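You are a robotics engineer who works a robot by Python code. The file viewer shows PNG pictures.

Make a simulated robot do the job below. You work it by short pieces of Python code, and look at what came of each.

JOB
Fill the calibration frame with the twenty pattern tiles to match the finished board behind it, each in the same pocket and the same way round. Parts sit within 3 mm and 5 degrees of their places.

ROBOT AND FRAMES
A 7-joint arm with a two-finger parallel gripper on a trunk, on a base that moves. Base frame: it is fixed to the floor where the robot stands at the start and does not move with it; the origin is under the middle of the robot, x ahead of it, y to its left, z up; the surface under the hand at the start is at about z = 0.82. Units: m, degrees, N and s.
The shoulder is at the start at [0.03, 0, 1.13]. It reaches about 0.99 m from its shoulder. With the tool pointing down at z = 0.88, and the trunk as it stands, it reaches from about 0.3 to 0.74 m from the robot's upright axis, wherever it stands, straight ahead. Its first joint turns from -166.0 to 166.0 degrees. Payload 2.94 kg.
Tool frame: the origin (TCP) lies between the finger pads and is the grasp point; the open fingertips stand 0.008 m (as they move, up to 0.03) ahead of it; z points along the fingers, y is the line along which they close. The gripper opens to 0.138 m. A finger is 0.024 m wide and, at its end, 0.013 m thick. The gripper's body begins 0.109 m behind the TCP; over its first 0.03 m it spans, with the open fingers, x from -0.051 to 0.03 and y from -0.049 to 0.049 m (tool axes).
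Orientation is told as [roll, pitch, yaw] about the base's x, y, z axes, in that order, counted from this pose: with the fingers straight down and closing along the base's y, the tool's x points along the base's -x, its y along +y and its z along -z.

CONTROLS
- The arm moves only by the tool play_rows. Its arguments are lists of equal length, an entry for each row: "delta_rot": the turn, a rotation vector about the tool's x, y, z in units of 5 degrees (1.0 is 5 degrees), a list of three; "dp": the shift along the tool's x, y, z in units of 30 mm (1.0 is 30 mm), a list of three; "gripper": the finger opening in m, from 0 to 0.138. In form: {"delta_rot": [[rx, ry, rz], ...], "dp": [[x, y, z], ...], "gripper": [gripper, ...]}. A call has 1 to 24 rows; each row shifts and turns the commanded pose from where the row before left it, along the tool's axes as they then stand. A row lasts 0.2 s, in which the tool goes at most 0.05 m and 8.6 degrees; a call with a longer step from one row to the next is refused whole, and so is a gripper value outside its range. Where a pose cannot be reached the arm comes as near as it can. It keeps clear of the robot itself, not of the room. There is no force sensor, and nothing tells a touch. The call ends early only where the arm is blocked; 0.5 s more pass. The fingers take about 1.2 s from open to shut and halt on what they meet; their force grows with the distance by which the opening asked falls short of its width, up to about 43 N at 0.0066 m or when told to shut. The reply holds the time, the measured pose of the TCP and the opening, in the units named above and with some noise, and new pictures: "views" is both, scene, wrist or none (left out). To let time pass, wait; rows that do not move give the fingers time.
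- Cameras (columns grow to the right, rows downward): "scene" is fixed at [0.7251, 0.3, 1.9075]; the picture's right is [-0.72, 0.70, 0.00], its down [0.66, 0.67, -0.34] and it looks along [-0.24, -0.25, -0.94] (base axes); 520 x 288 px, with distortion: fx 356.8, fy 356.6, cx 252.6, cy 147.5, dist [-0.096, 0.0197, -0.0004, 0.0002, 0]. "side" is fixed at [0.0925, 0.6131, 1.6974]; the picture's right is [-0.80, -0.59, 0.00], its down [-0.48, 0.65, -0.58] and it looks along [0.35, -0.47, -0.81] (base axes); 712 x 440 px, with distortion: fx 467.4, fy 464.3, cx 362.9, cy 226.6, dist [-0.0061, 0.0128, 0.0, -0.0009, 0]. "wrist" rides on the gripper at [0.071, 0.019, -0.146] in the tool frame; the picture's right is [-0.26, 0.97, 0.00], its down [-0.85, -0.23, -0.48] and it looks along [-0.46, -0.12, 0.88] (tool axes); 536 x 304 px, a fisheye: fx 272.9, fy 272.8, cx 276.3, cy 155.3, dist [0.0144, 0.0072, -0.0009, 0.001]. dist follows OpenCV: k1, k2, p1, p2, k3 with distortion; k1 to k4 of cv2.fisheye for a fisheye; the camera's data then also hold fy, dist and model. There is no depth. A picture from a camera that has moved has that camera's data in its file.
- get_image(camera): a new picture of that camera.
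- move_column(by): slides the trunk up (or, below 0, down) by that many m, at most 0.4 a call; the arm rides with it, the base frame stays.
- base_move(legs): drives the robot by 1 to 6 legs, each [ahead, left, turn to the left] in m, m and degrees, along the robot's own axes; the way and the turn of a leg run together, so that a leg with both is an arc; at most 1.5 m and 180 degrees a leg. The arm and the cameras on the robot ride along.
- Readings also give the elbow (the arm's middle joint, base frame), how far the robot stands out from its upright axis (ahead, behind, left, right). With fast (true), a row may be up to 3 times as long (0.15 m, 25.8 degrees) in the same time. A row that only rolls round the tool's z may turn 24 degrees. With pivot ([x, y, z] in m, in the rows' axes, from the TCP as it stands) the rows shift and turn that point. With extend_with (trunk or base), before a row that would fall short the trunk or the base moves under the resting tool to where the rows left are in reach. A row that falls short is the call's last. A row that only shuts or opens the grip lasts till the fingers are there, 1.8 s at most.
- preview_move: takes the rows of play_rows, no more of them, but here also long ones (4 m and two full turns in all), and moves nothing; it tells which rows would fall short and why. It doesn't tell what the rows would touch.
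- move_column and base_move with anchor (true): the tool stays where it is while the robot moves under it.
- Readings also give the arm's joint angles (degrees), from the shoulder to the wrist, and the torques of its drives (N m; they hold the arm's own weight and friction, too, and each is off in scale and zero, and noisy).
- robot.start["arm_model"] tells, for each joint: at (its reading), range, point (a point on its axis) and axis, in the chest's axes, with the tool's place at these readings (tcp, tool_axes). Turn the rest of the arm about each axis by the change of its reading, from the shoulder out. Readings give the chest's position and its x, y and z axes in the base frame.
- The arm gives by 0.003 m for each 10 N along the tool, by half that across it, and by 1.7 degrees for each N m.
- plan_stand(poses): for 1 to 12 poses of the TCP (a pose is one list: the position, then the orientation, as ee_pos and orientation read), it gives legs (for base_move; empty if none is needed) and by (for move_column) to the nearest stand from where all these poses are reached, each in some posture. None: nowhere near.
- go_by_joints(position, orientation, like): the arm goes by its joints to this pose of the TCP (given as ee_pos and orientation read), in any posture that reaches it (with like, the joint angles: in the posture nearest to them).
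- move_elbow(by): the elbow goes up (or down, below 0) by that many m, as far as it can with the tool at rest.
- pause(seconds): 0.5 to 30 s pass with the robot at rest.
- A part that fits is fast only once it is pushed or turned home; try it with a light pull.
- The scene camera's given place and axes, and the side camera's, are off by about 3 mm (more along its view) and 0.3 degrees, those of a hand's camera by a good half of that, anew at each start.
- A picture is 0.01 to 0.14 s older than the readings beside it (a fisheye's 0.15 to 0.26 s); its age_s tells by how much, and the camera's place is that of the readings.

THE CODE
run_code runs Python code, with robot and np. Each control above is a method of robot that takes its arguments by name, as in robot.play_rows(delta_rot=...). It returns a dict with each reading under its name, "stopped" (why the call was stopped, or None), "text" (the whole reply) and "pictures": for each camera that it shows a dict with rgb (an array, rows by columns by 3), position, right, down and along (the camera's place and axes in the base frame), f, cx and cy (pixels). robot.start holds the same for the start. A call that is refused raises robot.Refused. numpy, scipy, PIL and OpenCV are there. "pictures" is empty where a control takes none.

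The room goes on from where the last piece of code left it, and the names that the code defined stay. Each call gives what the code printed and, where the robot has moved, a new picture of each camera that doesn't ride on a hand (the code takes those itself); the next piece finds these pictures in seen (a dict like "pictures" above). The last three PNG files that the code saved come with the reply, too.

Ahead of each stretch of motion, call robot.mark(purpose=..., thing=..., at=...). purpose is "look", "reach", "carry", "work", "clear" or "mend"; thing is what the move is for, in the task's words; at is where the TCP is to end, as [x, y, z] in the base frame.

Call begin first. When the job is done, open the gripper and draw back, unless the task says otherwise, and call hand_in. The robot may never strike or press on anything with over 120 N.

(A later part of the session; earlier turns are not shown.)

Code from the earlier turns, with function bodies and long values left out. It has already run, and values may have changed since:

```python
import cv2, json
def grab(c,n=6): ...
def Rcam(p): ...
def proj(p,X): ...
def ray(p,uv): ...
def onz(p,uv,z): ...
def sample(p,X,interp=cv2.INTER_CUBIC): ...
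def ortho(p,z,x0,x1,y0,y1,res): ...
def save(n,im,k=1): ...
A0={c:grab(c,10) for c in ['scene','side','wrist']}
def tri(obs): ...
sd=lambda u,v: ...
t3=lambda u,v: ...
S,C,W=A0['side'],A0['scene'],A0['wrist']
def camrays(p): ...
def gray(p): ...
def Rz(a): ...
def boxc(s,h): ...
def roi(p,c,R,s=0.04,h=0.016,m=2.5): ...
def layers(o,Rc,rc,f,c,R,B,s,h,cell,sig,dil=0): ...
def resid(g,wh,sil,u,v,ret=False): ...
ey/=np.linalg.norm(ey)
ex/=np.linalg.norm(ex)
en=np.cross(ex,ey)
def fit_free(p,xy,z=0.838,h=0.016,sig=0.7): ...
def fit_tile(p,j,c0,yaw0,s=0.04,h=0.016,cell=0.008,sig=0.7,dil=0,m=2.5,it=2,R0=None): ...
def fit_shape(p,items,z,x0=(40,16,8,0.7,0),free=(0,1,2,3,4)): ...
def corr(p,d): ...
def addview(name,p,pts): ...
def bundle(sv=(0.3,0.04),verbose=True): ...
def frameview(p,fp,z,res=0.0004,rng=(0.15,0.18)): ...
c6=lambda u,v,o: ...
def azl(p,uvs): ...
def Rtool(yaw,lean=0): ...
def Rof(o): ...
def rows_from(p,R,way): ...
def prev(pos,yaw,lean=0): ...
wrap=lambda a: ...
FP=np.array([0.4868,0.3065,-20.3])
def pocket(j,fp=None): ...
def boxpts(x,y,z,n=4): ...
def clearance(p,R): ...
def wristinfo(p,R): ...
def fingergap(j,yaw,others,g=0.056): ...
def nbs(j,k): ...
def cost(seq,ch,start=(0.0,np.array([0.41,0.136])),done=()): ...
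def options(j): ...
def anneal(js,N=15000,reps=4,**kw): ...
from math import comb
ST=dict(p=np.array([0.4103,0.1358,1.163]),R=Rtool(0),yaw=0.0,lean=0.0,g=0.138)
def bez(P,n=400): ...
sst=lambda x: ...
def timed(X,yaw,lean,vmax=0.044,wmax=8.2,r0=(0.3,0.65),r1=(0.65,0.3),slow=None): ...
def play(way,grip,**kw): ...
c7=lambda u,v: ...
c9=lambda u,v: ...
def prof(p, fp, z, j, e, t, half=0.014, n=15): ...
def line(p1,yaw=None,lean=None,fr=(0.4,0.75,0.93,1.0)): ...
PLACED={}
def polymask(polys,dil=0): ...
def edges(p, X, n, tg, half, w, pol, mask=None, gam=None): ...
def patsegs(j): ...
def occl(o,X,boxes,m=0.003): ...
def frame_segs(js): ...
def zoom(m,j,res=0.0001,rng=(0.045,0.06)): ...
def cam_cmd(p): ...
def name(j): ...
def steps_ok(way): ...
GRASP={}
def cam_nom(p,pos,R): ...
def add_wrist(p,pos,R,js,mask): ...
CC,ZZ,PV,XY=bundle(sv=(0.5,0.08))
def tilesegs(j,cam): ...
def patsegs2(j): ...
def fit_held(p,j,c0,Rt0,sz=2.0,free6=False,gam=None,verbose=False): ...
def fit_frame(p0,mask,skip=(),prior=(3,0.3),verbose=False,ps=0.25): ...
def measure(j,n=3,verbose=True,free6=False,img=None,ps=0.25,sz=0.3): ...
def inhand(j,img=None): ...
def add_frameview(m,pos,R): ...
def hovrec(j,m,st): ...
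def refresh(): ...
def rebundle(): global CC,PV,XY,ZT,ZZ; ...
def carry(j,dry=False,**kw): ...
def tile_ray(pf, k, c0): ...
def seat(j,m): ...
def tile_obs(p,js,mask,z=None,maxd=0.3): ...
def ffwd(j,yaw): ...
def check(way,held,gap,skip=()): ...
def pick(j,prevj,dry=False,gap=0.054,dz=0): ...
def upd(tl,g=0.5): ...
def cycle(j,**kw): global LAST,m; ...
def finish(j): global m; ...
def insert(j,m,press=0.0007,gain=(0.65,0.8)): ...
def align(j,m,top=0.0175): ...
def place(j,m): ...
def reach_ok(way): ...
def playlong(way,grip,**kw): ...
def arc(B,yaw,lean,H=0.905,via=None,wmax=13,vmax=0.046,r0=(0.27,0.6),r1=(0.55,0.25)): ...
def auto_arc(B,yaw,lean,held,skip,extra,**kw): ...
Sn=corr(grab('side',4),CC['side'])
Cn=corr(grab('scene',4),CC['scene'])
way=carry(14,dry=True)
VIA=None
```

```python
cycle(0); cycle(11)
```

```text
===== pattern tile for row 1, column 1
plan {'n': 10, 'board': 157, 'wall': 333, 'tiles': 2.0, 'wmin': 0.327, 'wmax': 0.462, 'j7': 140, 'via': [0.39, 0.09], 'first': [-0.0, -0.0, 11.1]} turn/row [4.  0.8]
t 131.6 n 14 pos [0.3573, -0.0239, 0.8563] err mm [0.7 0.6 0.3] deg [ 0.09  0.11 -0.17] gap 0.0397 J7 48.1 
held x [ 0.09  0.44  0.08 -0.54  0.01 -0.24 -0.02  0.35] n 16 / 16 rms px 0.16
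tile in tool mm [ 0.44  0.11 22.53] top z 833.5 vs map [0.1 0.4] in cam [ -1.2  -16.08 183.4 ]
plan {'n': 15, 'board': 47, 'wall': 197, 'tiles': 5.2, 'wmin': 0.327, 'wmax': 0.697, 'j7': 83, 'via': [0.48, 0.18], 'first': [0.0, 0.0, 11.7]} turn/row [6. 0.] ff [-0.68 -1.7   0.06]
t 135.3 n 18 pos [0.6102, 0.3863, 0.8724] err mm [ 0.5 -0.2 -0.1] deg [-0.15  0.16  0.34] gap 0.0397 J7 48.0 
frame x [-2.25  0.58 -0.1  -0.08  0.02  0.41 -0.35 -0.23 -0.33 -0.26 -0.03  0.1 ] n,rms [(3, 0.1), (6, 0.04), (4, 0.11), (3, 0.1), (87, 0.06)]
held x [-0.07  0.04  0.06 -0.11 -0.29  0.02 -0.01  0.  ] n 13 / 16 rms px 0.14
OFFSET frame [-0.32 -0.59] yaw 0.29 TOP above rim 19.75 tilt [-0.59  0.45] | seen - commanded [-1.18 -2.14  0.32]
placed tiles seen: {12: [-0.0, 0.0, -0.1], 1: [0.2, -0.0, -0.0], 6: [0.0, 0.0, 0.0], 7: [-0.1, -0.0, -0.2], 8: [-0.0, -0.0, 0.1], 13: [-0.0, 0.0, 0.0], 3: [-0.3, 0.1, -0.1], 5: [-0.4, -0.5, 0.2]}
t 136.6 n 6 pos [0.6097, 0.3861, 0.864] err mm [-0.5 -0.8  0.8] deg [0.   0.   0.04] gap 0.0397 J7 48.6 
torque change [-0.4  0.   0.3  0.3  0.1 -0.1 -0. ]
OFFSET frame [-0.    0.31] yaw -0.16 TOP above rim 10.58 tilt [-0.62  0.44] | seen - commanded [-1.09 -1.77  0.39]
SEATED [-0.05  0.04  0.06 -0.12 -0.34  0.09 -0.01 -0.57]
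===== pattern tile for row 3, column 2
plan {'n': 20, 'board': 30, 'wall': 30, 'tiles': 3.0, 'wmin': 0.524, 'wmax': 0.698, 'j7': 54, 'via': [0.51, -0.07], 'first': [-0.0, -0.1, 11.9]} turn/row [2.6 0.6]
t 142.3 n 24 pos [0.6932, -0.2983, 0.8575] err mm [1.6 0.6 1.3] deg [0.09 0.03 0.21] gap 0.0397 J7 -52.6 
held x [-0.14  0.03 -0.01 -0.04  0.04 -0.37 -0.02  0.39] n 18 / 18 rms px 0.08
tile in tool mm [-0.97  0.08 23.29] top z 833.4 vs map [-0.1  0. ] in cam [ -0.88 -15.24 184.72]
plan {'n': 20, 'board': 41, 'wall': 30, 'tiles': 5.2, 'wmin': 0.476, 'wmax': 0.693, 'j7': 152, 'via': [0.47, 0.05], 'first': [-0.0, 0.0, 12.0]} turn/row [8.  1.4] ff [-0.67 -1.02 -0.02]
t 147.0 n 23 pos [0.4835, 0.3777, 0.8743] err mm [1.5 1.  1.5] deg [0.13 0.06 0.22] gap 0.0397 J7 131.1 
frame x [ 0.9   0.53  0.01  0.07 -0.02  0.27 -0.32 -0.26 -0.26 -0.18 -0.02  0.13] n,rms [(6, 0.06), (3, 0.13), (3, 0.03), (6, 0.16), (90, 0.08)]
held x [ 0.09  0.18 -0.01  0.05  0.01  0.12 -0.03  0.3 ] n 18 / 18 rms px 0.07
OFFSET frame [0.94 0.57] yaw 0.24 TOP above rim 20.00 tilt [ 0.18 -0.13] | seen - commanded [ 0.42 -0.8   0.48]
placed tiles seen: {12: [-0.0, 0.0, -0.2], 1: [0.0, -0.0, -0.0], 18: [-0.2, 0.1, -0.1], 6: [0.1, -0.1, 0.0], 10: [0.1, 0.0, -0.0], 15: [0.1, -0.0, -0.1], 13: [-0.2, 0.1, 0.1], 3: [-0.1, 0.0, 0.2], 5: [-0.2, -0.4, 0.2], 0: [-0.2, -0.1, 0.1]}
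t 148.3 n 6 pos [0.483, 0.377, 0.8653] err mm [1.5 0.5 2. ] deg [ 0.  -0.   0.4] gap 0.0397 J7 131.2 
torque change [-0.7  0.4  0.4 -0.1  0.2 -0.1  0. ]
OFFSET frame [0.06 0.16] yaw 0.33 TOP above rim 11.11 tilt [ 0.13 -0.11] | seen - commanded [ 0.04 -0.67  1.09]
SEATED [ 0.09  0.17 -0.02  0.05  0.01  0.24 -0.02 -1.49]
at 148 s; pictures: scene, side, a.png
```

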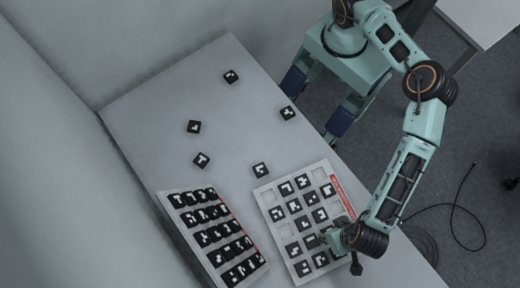

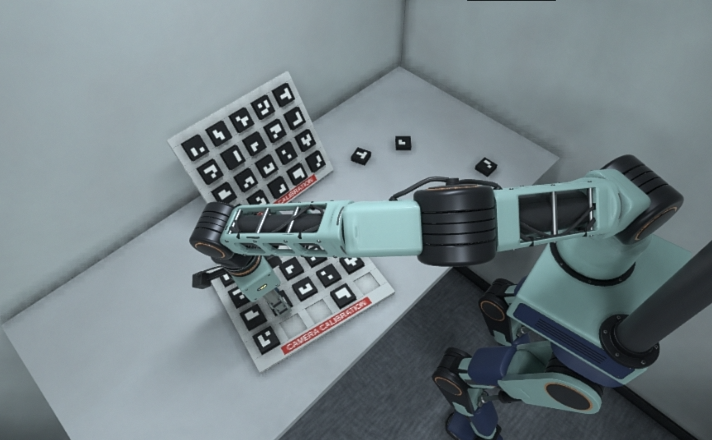

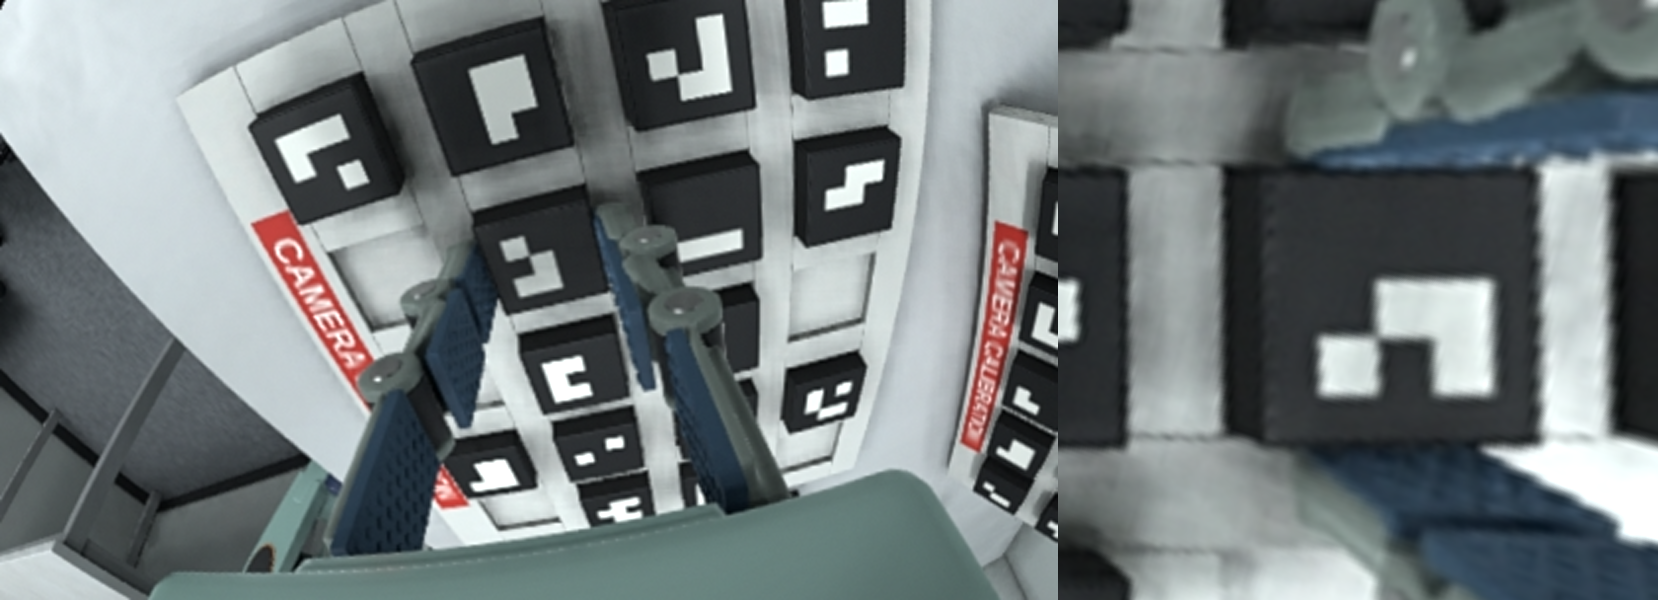

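```python
cycle(17); cycle(19)
```

```text
===== pattern tile for row 4, column 3
plan {'n': 16, 'board': 66, 'wall': 149, 'tiles': 3.1, 'wmin': 0.502, 'wmax': 0.629, 'j7': 152, 'via': [0.51, 0.1], 'first': [0.0, -0.1, 12.1]} turn/row [2.9 0.8]
t 153.5 n 20 pos [0.5384, -0.1691, 0.8582] err mm [ 0.7 -0.8  2.2] deg [ 0.06 -0.08  0.15] gap 0.0397 J7 91.6 
held x [-0.29 -0.6   0.03 -0.12  0.18 -0.02 -0.11 -0.21] n 14 / 14 rms px 0.09
tile in tool mm [-0.58  0.31 22.57] top z 833.4 vs map [-0.3 -0.6] in cam [ -0.75 -15.28 183.88]
plan {'n': 16, 'board': 86, 'wall': 149, 'tiles': 5.0, 'wmin': 0.451, 'wmax': 0.535, 'j7': 126, 'via': [0.47, 0.08], 'first': [-0.0, 0.0, 11.7]} turn/row [10.2  0. ] ff [-1.   -1.46 -0.02]
t 157.4 n 19 pos [0.405, 0.3388, 0.8729] err mm [-0.5  0.8  0.3] deg [ 0.2   0.25 -0.01] gap 0.0397 J7 44.2 
frame x [-1.92 -1.4   0.69 -0.04 -0.03  0.1  -0.4  -0.27 -0.25 -0.24  0.    0.2 ] n,rms [(4, 0.08), (6, 0.09), (6, 0.06), (3, 0.12), (84, 0.09)]
held x [-0.01 -0.02  0.03 -0.05 -0.11  0.02 -0.1   0.84] n 14 / 14 rms px 0.08
OFFSET frame [-1.    0.14] yaw -0.00 TOP above rim 18.22 tilt [-0.26  0.13] | seen - commanded [-1.89 -0.97 -1.3 ]
placed tiles seen: {12: [-0.0, -0.0, 0.1], 18: [-0.0, -0.0, 0.1], 10: [-0.0, 0.1, 0.1], 7: [0.0, -0.1, -0.2], 8: [-0.1, -0.1, -0.2], 15: [-0.1, 0.1, 0.2], 5: [-0.1, -0.1, -0.1], 14: [0.0, -0.2, -0.0]}
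t 158.7 n 6 pos [0.407, 0.3376, 0.8662] err mm [ 0.7 -0.1  1.3] deg [0.26 0.12 0.09] gap 0.0397 J7 43.8 
torque change [ 0.4  0.9 -0.1  1.1 -0.3  0.3 -0. ]
OFFSET frame [-0.11 -0.6 ] yaw 0.11 TOP above rim 11.72 tilt [-0.3   0.02] | seen - commanded [-2.04 -1.64 -0.08]
SEATED [ 0.01  0.    0.03 -0.06 -0.17  0.13 -0.09 -0.31]
===== pattern tile for row 4, column 5
plan {'n': 17, 'board': 201, 'wall': 133, 'tiles': 2.1, 'wmin': 0.325, 'wmax': 0.506, 'j7': 62, 'via': [0.36, 0.06], 'first': [-0.0, -0.1, 11.6]} turn/row [1. 0.]
t 164.0 n 21 pos [0.3235, -0.2219, 0.8568] err mm [ 1.4 -0.6  0.8] deg [ 0.11  0.09 -0.03] gap 0.0397 J7 -53.6 
held x [-0.48  0.13  0.05 -0.04 -0.3  -0.25 -0.04  0.28] n 16 / 16 rms px 0.14
tile in tool mm [ 0.49  0.07 22.56] top z 833.4 vs map [-0.5  0.1] in cam [ -1.26 -16.13 183.4 ]
plan {'n': 14, 'board': 225, 'wall': 133, 'tiles': 5.5, 'wmin': 0.316, 'wmax': 0.408, 'j7': 54, 'via': [0.34, 0.0], 'first': [0.0, 0.0, 12.1]} turn/row [1.2 0. ] ff [-1.39 -1.47 -0.19]
t 167.6 n 17 pos [0.3662, 0.2293, 0.8731] err mm [-0.6  0.2  0.3] deg [-0.07 -0.19  0.36] gap 0.0397 J7 34.8 
frame x [-1.67 -0.53  1.42  0.22  0.03  0.26 -0.39 -0.26 -0.29 -0.31  0.   -0.07] n,rms [(3, 0.01), (3, 0.05), (3, 0.1), (3, 0.05), (81, 0.09)]
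held x [-0.02  0.02  0.03 -0.06 -0.18  0.05 -0.02  0.  ] n 13 / 16 rms px 0.12
OFFSET frame [ 1.22 -0.16] yaw 0.14 TOP above rim 18.50 tilt [-0.56  0.41] | seen - commanded [-0.31 -2.04 -1.19]
placed tiles seen: {12: [-0.0, 0.0, -0.0], 18: [-0.0, -0.4, -0.0], 9: [-0.1, -0.1, -0.0], 7: [-0.0, -0.0, 0.4], 15: [-0.1, -0.0, 0.1], 14: [-0.0, 0.0, 0.1], 11: [0.0, 0.1, -0.1], 17: [0.0, 0.2, -0.2]}
t 168.9 n 6 pos [0.3675, 0.2297, 0.8649] err mm [1.3 0.2 0.1] deg [-0.2  -0.25  0.16] gap 0.0397 J7 34.1 
torque change [ 0.4  0.1  0.1  0.  -0.1  0.1  0. ]
OFFSET frame [ 0.64 -0.54] yaw 0.03 TOP above rim 10.50 tilt [-0.55  0.39] | seen - commanded [-0.44 -2.59 -1.19]
SEATED [-0.02  0.03  0.04 -0.06 -0.18 -0.03 -0.03  0.4 ]
at 169 s; pictures: scene, side, a.png
```

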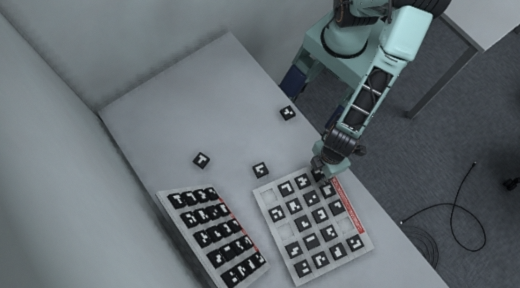

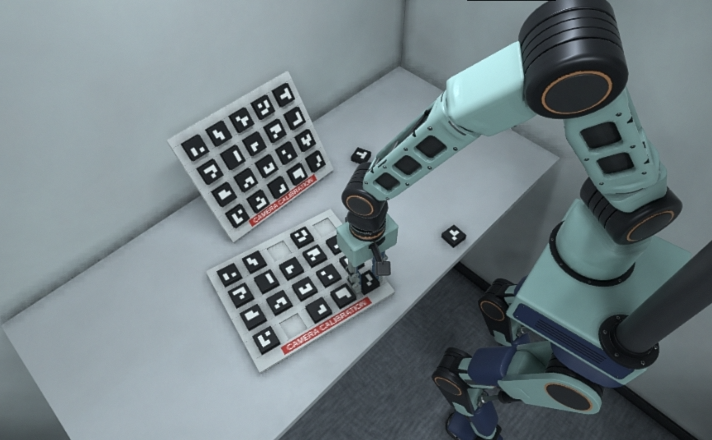

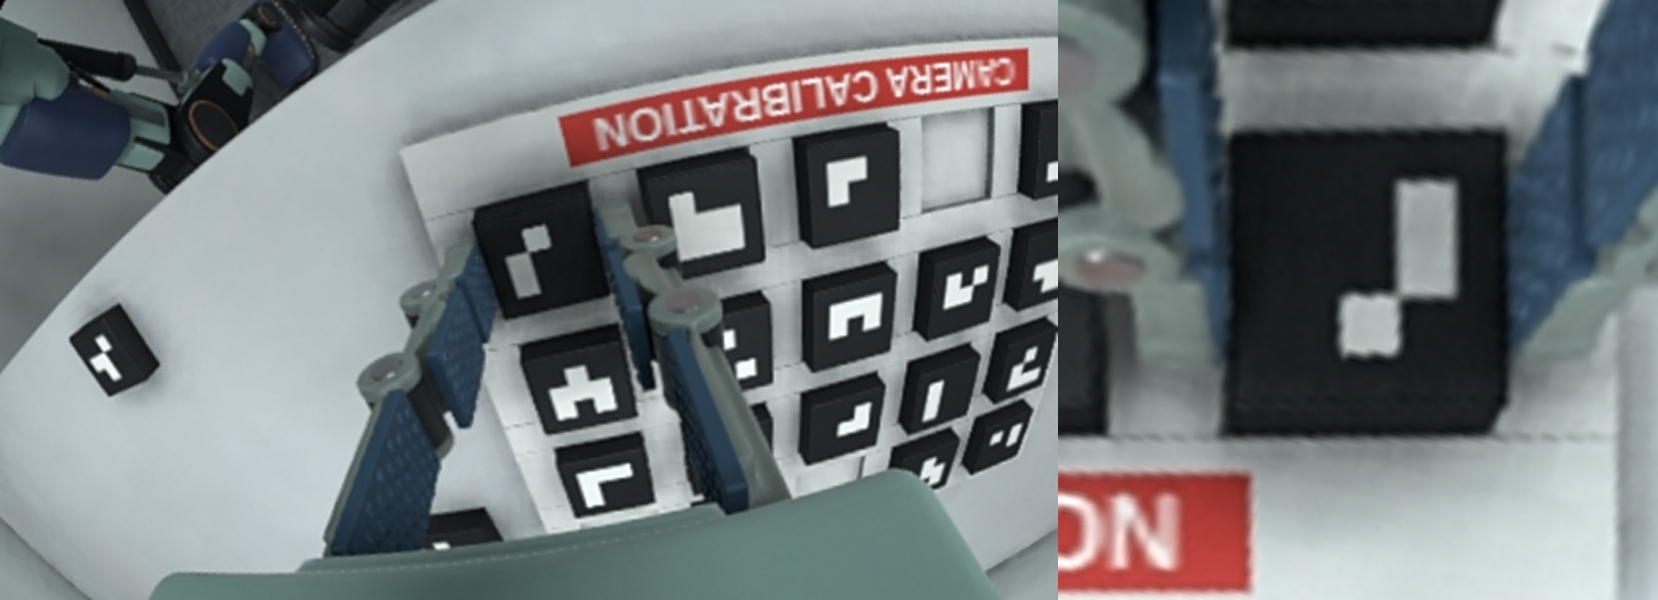

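```python
cycle(2); cycle(4)
```

```text
===== pattern tile for row 1, column 3
plan {'n': 10, 'board': 223, 'wall': 355, 'tiles': 2.5, 'wmin': 0.291, 'wmax': 0.408, 'j7': 54, 'via': [0.33, 0.12], 'first': [-0.0, -0.0, 10.7]} turn/row [1.7 1.4]
t 172.8 n 14 pos [0.2862, 0.0125, 0.8573] err mm [1.5 0.8 1.1] deg [-0.24  0.27  0.21] gap 0.0397 J7 -9.6 
held x [-0.68  0.28  0.01 -0.   -0.   -0.41  0.02  0.35] n 18 / 18 rms px 0.06
tile in tool mm [ 1.62  0.1  23.24] top z 833.4 vs map [-0.7  0.3] in cam [ -1.52 -17.42 183.48]
plan {'n': 13, 'board': 39, 'wall': 221, 'tiles': 5.0, 'wmin': 0.291, 'wmax': 0.576, 'j7': 134, 'via': [0.43, 0.14], 'first': [0.0, 0.0, 11.5]} turn/row [10.6  1.5] ff [-0.55 -1.2   0.6 ]
t 176.1 n 16 pos [0.5676, 0.2723, 0.8727] err mm [ 0.4 -0.7  0.5] deg [-0.12  0.25  0.04] gap 0.0397 J7 104.6 
frame x [ 0.89  1.07  1.14  0.12  0.06  0.07 -0.42 -0.17 -0.25 -0.21 -0.01  0.06] n,rms [(3, 0.02), (8, 0.11), (9, 0.12), (121, 0.06)]
held x [-0.01 -0.06  0.01 -0.05  0.03  0.04  0.01  0.  ] n 15 / 18 rms px 0.07
OFFSET frame [ 0.3  -0.65] yaw -0.04 TOP above rim 18.30 tilt [0.16 0.1 ] | seen - commanded [-0.49 -1.92 -0.6 ]
placed tiles seen: {12: [-0.0, 0.0, -0.0], 1: [0.0, -0.1, -0.0], 18: [-0.1, -0.2, -0.1], 6: [-0.0, -0.1, 0.1], 10: [0.0, -0.0, -0.1], 9: [-0.1, 0.1, 0.0], 7: [-0.0, 0.0, -0.0], 15: [0.1, -0.1, -0.0], 13: [-0.1, 0.1, -0.4], 3: [-0.1, -0.0, -0.2], 11: [-0.0, -0.0, -0.1], 17: [0.0, 0.1, -0.1]}
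t 177.4 n 6 pos [0.567, 0.2737, 0.8659] err mm [-0.3  0.1  1.5] deg [0.16 0.15 0.14] gap 0.0397 J7 104.2 
torque change [-0.3  0.7  0.2  1.  -0.1 -0.1 -0. ]
OFFSET frame [-0.44  0.02] yaw 0.02 TOP above rim 11.14 tilt [ 0.22 -0.04] | seen - commanded [-1.11 -1.58  0.04]
SEATED [-0.01 -0.06  0.02 -0.04  0.03  0.    0.01  0.35]
===== pattern tile for row 1, column 5
plan {'n': 12, 'board': 32, 'wall': 144, 'tiles': 2.4, 'wmin': 0.522, 'wmax': 0.576, 'j7': 134, 'via': [0.52, -0.05], 'first': [-0.0, -0.1, 12.0]} turn/row [3.9 1. ]
t 181.7 n 16 pos [0.5992, -0.0627, 0.8567] err mm [1.3 1.  0.7] deg [0.08 0.12 0.21] gap 0.0397 J7 49.4 
held x [ 0.25 -0.76  0.06 -0.36 -0.01  0.01 -0.06  0.1 ] n 18 / 18 rms px 0.15
tile in tool mm [-0.79  0.11 22.55] top z 833.5 vs map [ 0.2 -0.8] in cam [ -0.89 -15.05 183.98]
plan {'n': 10, 'board': 32, 'wall': 144, 'tiles': 5.2, 'wmin': 0.504, 'wmax': 0.572, 'j7': 74, 'via': [0.51, -0.02], 'first': [-0.0, 0.0, 11.7]} turn/row [10.  0.] ff [-1.11 -1.87  0.18]
t 184.4 n 13 pos [0.5283, 0.172, 0.8717] err mm [-0.2  2.4 -0.7] deg [-0.03 -0.09  0.23] gap 0.0397 J7 22.1 
frame x [-1.79  0.19  1.25 -0.22 -0.07  0.13 -0.4  -0.25 -0.25 -0.25 -0.03  0.01] n,rms [(76, 0.08)]
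held x [-0.03  0.01  0.04 -0.1  -0.17 -0.09 -0.05  0.  ] n 15 / 18 rms px 0.14
OFFSET frame [0.11 0.57] yaw -0.06 TOP above rim 18.08 tilt [-0.31  0.15] | seen - commanded [-0.81 -1.38 -1.25]
placed tiles seen: {1: [0.1, 0.0, 0.3], 6: [0.0, 0.0, 0.0], 9: [-0.1, 0.0, -0.0], 7: [-0.0, 0.0, -0.1], 8: [0.0, 0.1, 0.0], 3: [-0.0, 0.1, -0.1], 5: [-0.1, -0.2, 0.1], 0: [0.1, 0.0, 0.0], 2: [0.0, -0.1, 0.1]}
t 185.7 n 6 pos [0.5289, 0.1705, 0.8651] err mm [0.5 1.3 0.3] deg [-0.03 -0.09  0.03] gap 0.0397 J7 21.8 
torque change [-0.   0.4  0.1 -0.2  0.   0.2  0. ]
OFFSET frame [ 0.31 -0.45] yaw -0.00 TOP above rim 10.95 tilt [-0.53  0.41] | seen - commanded [-0.91 -1.99 -0.79]
SEATED [-0.03  0.01  0.05 -0.11 -0.17 -0.05 -0.05  0.07]
at 186 s; pictures: scene, side, a.png
```

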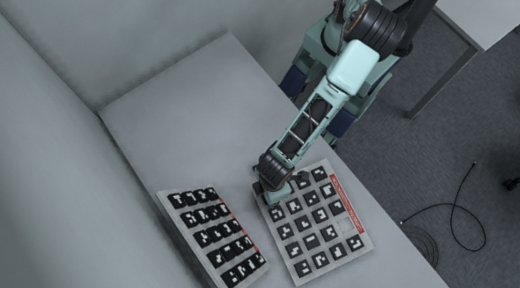

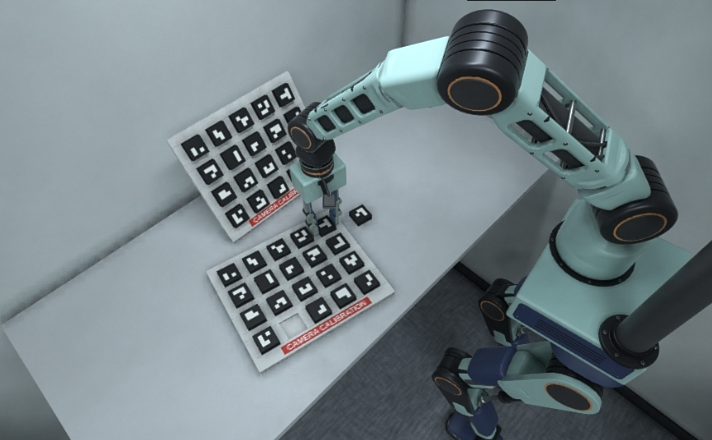

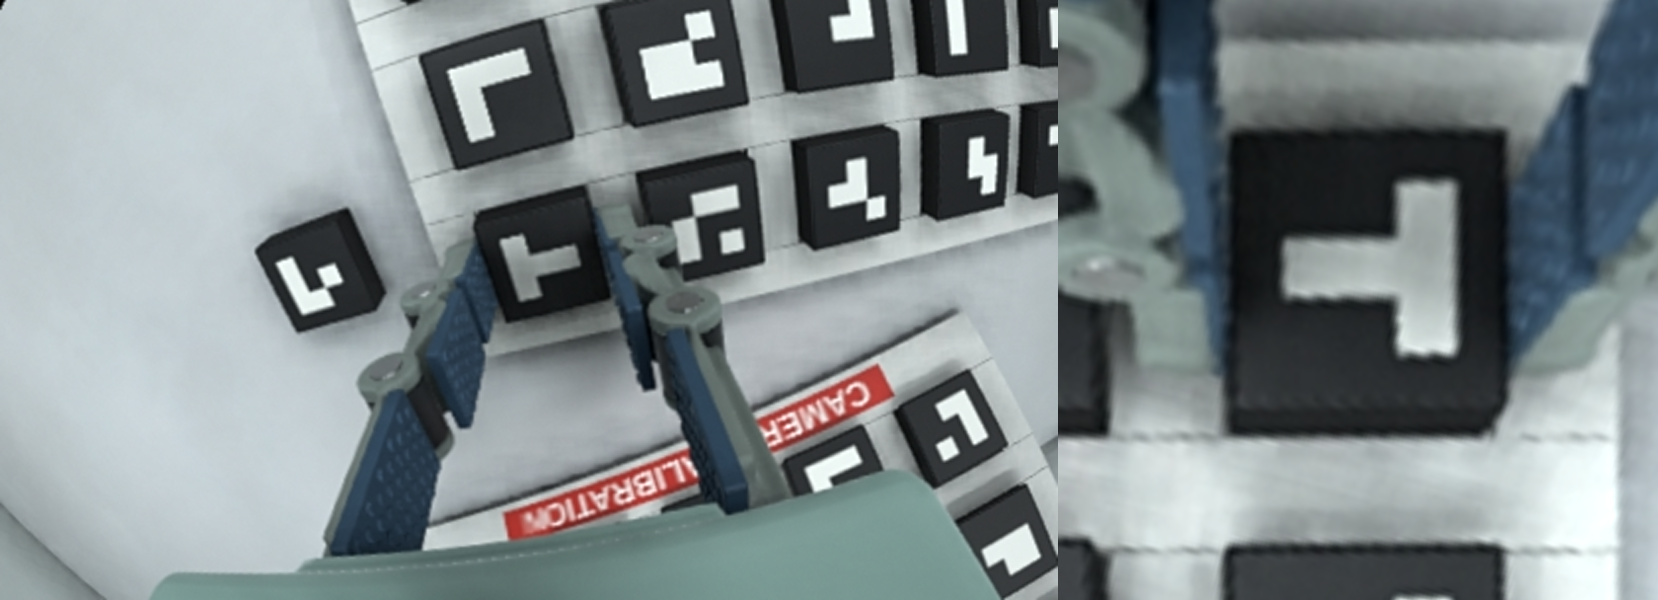

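```python
way=pick(16,4,dry=True); mn=1
for a,b in zip(way[2:-1],way[3:]):
    for s in np.linspace(0,1,6):
        p=a[0]+(b[0]-a[0])*s; F=np.vstack([boxpts((-.012,.012),(k*.027,k*.040),(.0295,.0295),3) for k in(1,-1)])@Rtool(b[1]).T+p
        q=(F-np.r_[FP[:2]+[0.0008,0.0017],0.8315])@Rz(FP[2]); e=np.c_[np.abs(q[:,0])-0.14,np.abs(q[:,1])-0.155,q[:,2]]; mn=min(mn,np.linalg.norm(np.maximum(e,0),axis=1).min())
print('frame clearance mm',mn*1e3); assert mn>0.004
cycle(16)
```

```text
plan {'n': 7, 'board': 72, 'wall': 248, 'tiles': 2.9, 'wmin': 0.464, 'wmax': 0.527, 'j7': 39, 'via': [0.51, 0.13], 'first': [-0.0, -0.0, 9.8]} turn/row [0.6 0. ]
frame clearance mm 9.927898060398316
===== pattern tile for row 4, column 2
plan {'n': 7, 'board': 72, 'wall': 248, 'tiles': 2.9, 'wmin': 0.464, 'wmax': 0.527, 'j7': 39, 'via': [0.51, 0.13], 'first': [-0.0, -0.0, 9.8]} turn/row [0.6 0. ]
t 188.8 n 11 pos [0.4871, 0.0902, 0.8552] err mm [ 1.6  0.  -0.8] deg [-0.22 -0.03  0.15] gap 0.0397 J7 10.1 
held x [ 0.36 -0.36  0.06 -0.08 -0.18 -0.17  0.05  1.05] n 20 / 20 rms px 0.12
tile in tool mm [-0.46 -0.23 22.55] top z 833.5 vs map [ 0.4 -0.4] in cam [ -1.3  -15.25 183.87]
plan {'n': 11, 'board': 98, 'wall': 280, 'tiles': 5.2, 'wmin': 0.464, 'wmax': 0.558, 'j7': 155, 'via': [0.46, 0.24], 'first': [-0.0, 0.0, 12.3]} turn/row [12.8  0. ] ff [-0.53 -0.99 -0.15]
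t 191.7 n 14 pos [0.427, 0.3926, 0.8744] err mm [0.8 0.2 1.7] deg [ 0.06 -0.13  0.25] gap 0.0397 J7 126.8 
frame x [ 0.61  1.26  1.46  0.05 -0.06  0.14 -0.4  -0.25 -0.25 -0.25 -0.02  0.01] n,rms [(120, 0.08)]
held x [ 0.04  0.04  0.06 -0.16  0.07  0.03  0.04  1.01] n 20 / 20 rms px 0.11
OFFSET frame [ 0.4  -0.97] yaw 0.06 TOP above rim 19.09 tilt [0.19 0.37] | seen - commanded [-0.49 -2.04 -0.56]
placed tiles seen: {1: [0.0, 0.0, 0.0], 18: [-0.1, -0.0, -0.1], 6: [0.2, 0.0, 0.0], 10: [0.0, 0.0, -0.2], 7: [-0.0, 0.1, -0.1], 8: [0.0, -0.0, 0.4], 15: [0.1, -0.0, -0.0], 5: [-0.2, -0.2, 0.2], 0: [-0.1, -0.1, 0.0], 11: [0.0, 0.1, -0.1], 17: [-0.0, 0.1, -0.1], 2: [0.1, -0.0, 0.3]}
t 193.0 n 6 pos [0.428, 0.3923, 0.8644] err mm [ 1.6 -0.9  0.3] deg [-0.25  0.2   0.05] gap 0.0397 J7 126.9 
torque change [-0.5 -0.9  0.1 -1.4  0.5 -0.6 -0.1]
OFFSET frame [-0.32 -0.69] yaw 0.05 TOP above rim 9.64 tilt [0.31 0.49] | seen - commanded [-1.25 -2.34 -1.42]
SEATED [ 0.03  0.03  0.05 -0.17  0.07  0.08  0.04  0.18]
at 193 s; pictures: scene, side, a.png
```

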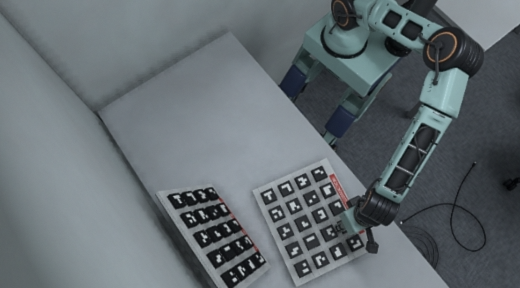

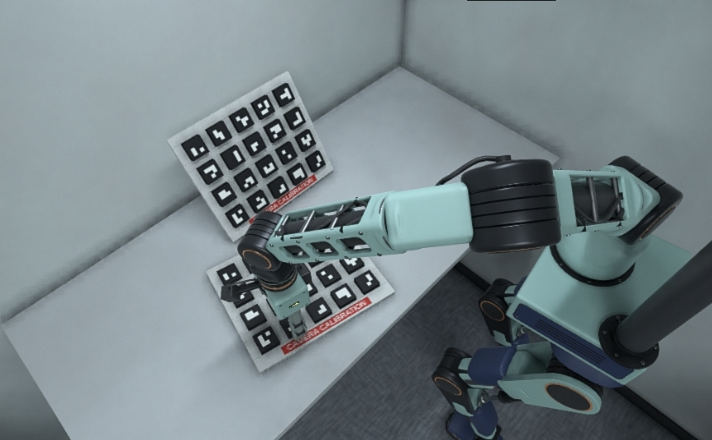

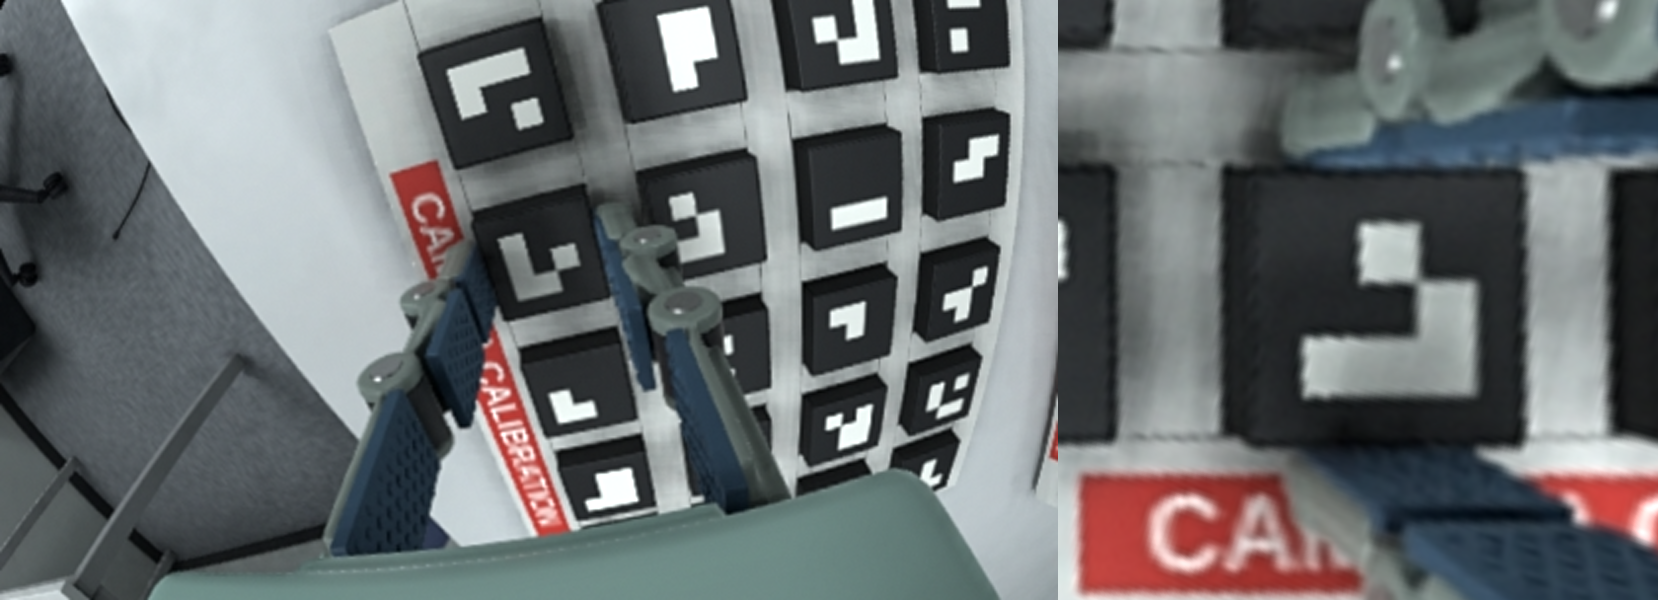

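```python
A=ST['p'].copy(); B=np.array([0.40,0.14,1.10])
X=bez([A,A+[0,0,0.05],A+[0,0,0.09],A+[-0.01,-0.08,0.2],B],600); s=np.r_[0,np.cumsum(np.linalg.norm(np.diff(X,axis=0),axis=1))]
way=timed(X,ST['yaw']+(-10-ST['yaw'])*np.clip((s-0.03)/(s[-1]-0.03),0,1),0*s,wmax=8.3,r0=(0.27,0.6),r1=(0.6,0.25))
print(check(way,False,0.045,(16,)),(way[0][0]-A).round(4))
rows=[(A,ST['yaw'],0)]+way+[way[-1]]*3; g=[0.0445]*4+[0.138]*(len(rows)-4)
robot.mark(purpose='clear',thing='calibration frame',at=B.tolist())
r=playlong(rows,g,views='none')
FS=corr(grab('side',10),CC['side']); FC=corr(grab('scene',10),CC['scene']); FW=cam_cmd(grab('wrist',6))
FPb=np.r_[FP[:2]+[0.0008,0.0017],FP[2]]
a,b=np.meshgrid(np.arange(0.29,-0.01,-0.0004),np.arange(0.335,-0.025,-0.0004),indexing='ij')
Xb=np.array([0.629,0.014,0.8216])+a[...,None]*ex+b[...,None]*ey+en*0.010
save('a.png',np.hstack([sample(FS,Xb)[:750,:900],frameview(FS,FPb,0.8425)[:750,:900]]))
save('b.png',FW['rgb']*1.2,3)
```

```text
{'n': 16, 'board': 182, 'wall': 365, 'tiles': 2.5, 'wmin': 0.464, 'wmax': 0.559, 'j7': 155} [-0.     -0.0001  0.011 ]
t 197.6 n 20 pos [0.3996, 0.1395, 1.1005] err mm [-0.4 -0.5  0.5] deg [ 0.2  -0.03  0.2 ] gap 0.1382 J7 26.0
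at 198 s; pictures: scene, side, a.png, b.png
```

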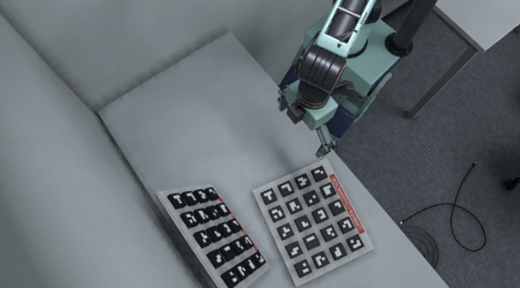

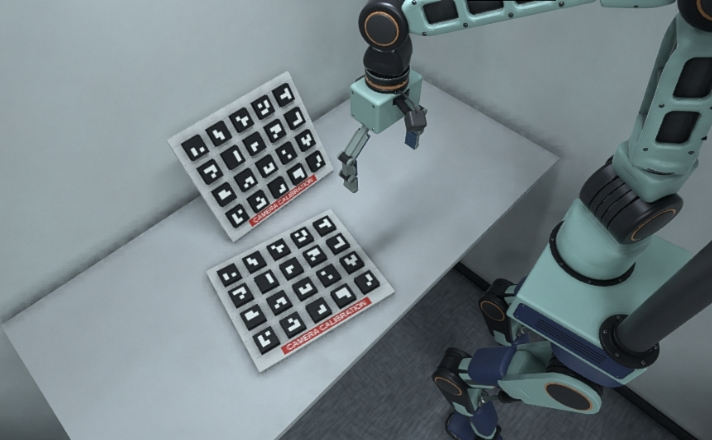

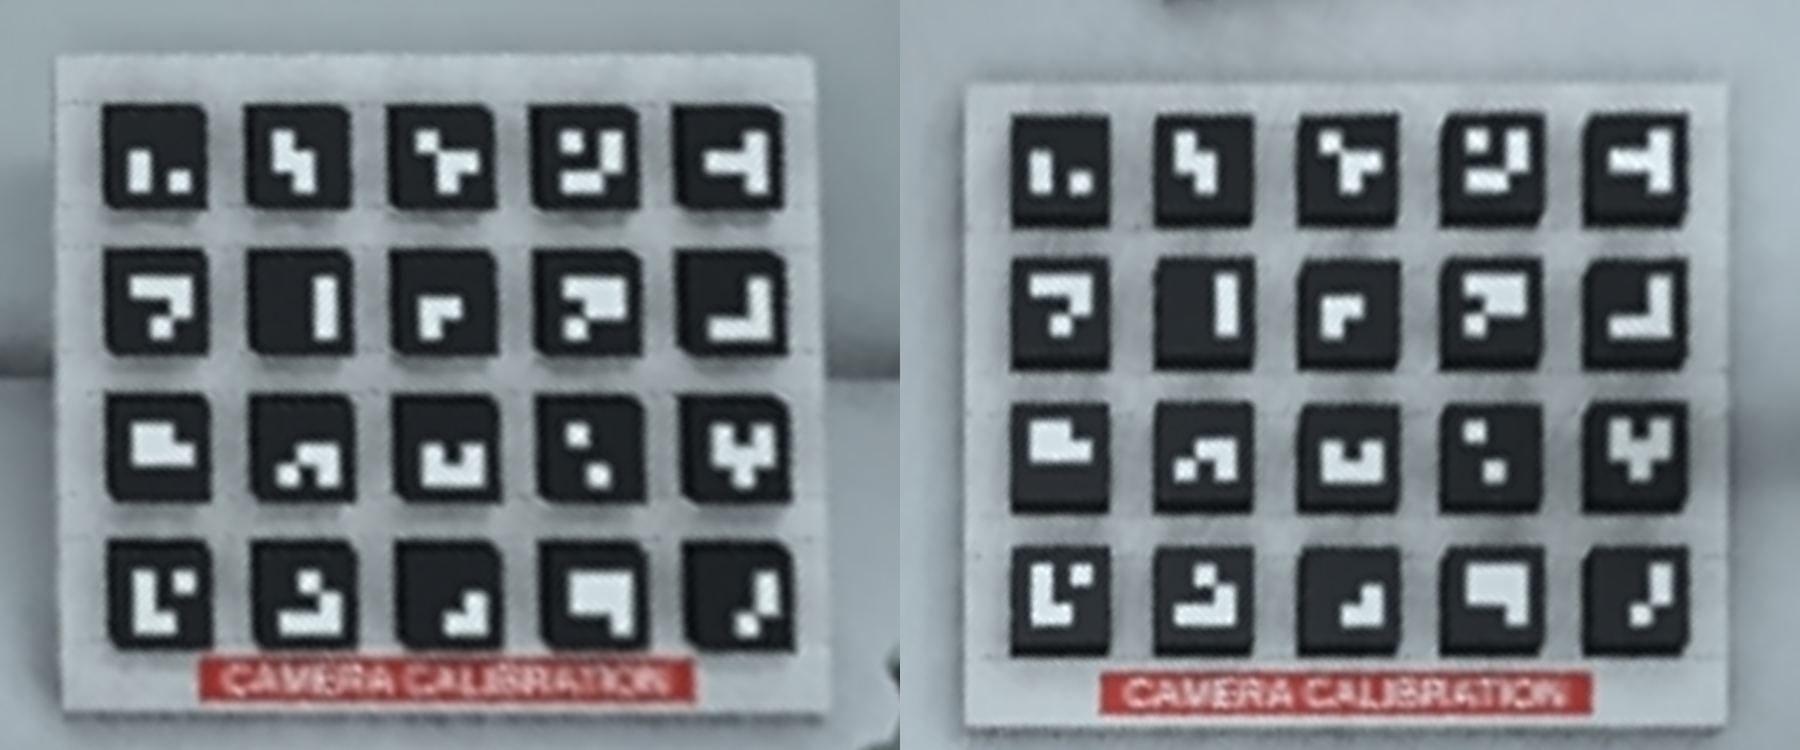

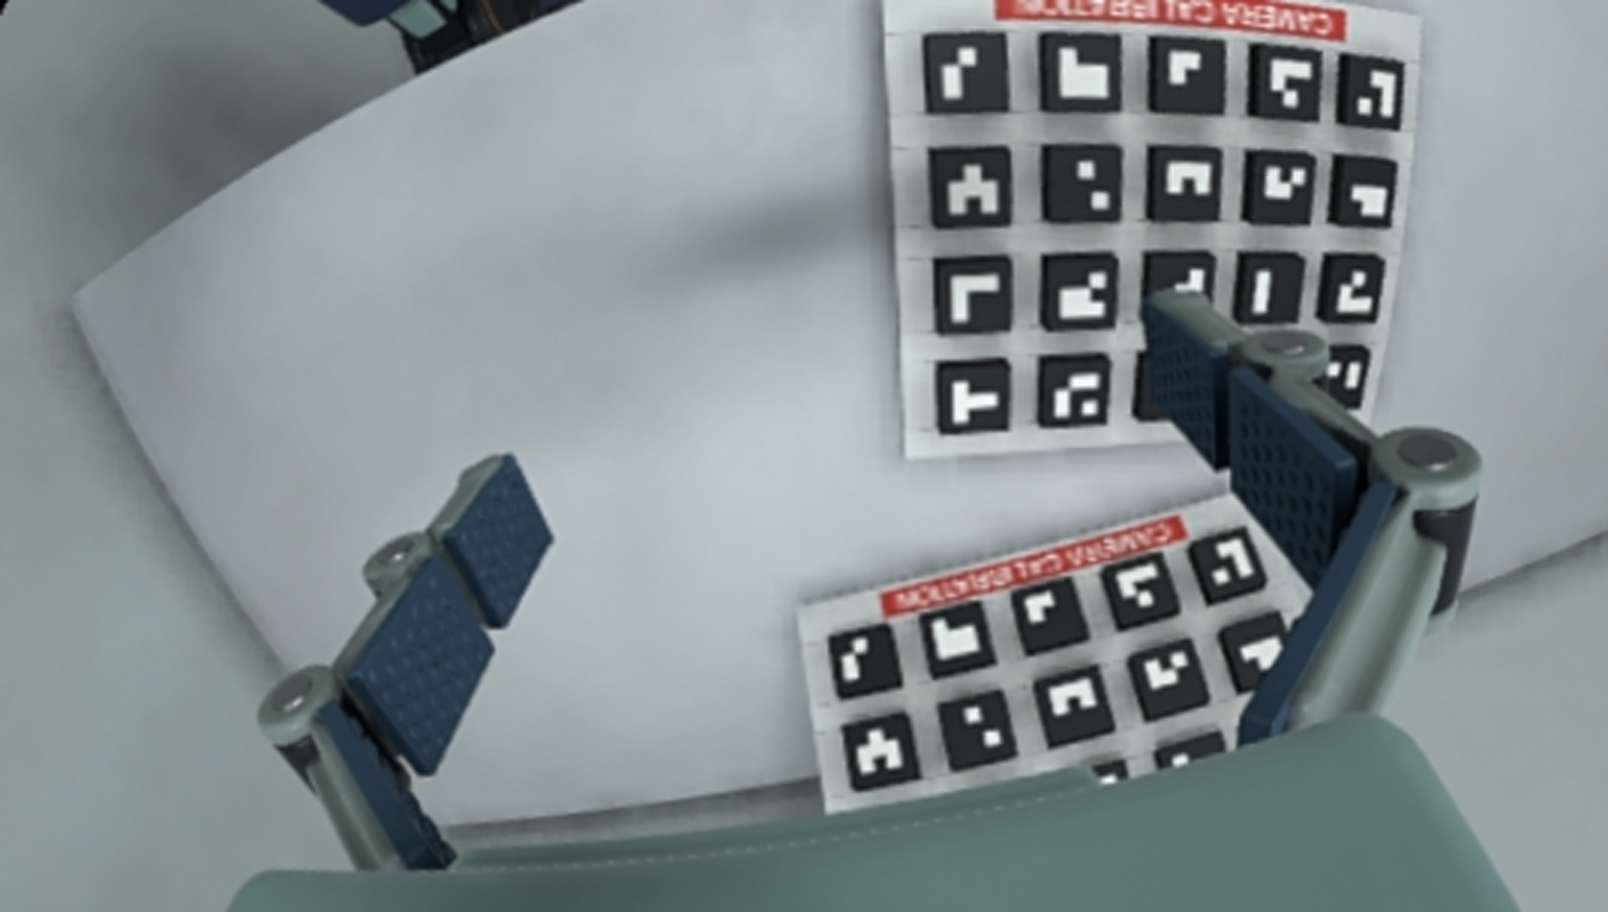

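```python
FW['mask']=polymask([[(1130,280),(1215,280),(1330,320),(1340,400),(1490,430),(1400,740),(1230,740),(1130,400)]],1)
res=[]
for j in range(20):
    c0=np.r_[pocket(j,FPb),0.8425]; obs=[]; ys=[]
    for p in(FS,FC,FW):
        if p is FW and j in(0,1,2,7): continue
        q,e,_=fit_tile(p,j,c0,FP[2],s=0.0394,h=0.0105,cell=0.0081,sig=0.58,m=1.5); obs.append((p,proj(p,np.r_[q[:2]/1e3,c0[2]]))); ys.append(q[2])
    X,e=tri(obs); res.append(np.r_[(X[:2]-c0[:2])@Rz(FP[2])[:2,:2]*1e3,X[2]*1e3,np.mean(ys)-FP[2]])
res=np.array(res); res[:,:3]-=np.median(res[:,:3],0)
for k,n_ in enumerate(['along column mm','along row mm','height vs median mm','angle deg']): print(n_); print(res[:,k].reshape(4,5).round(1))
print('wrist offsets in pockets, max mm',max(np.abs(v['off']@Rz(FP[2])[:2,:2]).max() for v in PLACED.values())*1e3,'max angle',max(abs(v['dy']) for v in PLACED.values()))
g0=gray(dict(rgb=A0['side']['rgb'])); g1=gray(dict(rgb=FS['rgb']))
for n_,(y0,y1,x0,x1) in dict(board=(90,200,190,300),frame_label=(318,362,275,330)).items():
    print(n_,'shift px',np.round(cv2.phaseCorrelate(g0[y0:y1,x0:x1].astype(float),g1[y0:y1,x0:x1].astype(float))[0],2))
```

```text
along column mm
[[-0.9 -0.8 -0.8 -0.1 -0.2]
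 [ 0.3  0.1 -1.   0.1 -0.7]
 [-0.1  0.4 -0.6 -0.6  0.1]
 [ 0.6  0.3  0.1  0.3  0.1]]
along row mm
[[ 0.1  0.2 -0.  -0.6  0. ]
 [-0.  -0.2 -0.6  0.3  0.3]
 [ 0.1  0.3 -0.5  0.4  0.3]
 [-0.2  0.5 -0.4 -0.3 -0. ]]
height vs median mm
[[-0.7 -0.7 -0.5 -0.  -0.4]
 [ 0.1 -0.5 -0.4  0.1  0.1]
 [-0.   0.1  0.3  0.1  0. ]
 [ 0.2  0.2 -0.1  0.1 -0.2]]
angle deg
[[ 1.1  0.6  0.4 -0.1  0.2]
 [ 0.8  0.6  0.4  0.3  0. ]
 [ 0.9  0.5 -0.  -0.1 -0.4]
 [ 0.4  0.1 -0.4 -0.6 -0.1]]
wrist offsets in pockets, max mm 0.6798754617457471 max angle 0.3603732020332058
board shift px [ 0.01 -0.01]
frame_label shift px [-0.27  0.56]
at 198 s; pictures: none, as the robot has not moved
```

```python
def redc(im):
    s=im[290:365,275:378].astype(float); w=np.clip(s[...,0]-s[...,1]-20,0,None); yy,xx=np.mgrid[:w.shape[0],:w.shape[1]]
    return np.array([(w*xx).sum(),(w*yy).sum()])/w.sum()
print('label shift px',(redc(FS['rgb'])-redc(A0['side']['rgb'])).round(2))
```

```text
label shift px [-0.2   0.23]
at 198 s; pictures: none, as the robot has not moved
```

Request:
hand_in()

```text
Handed in.
```

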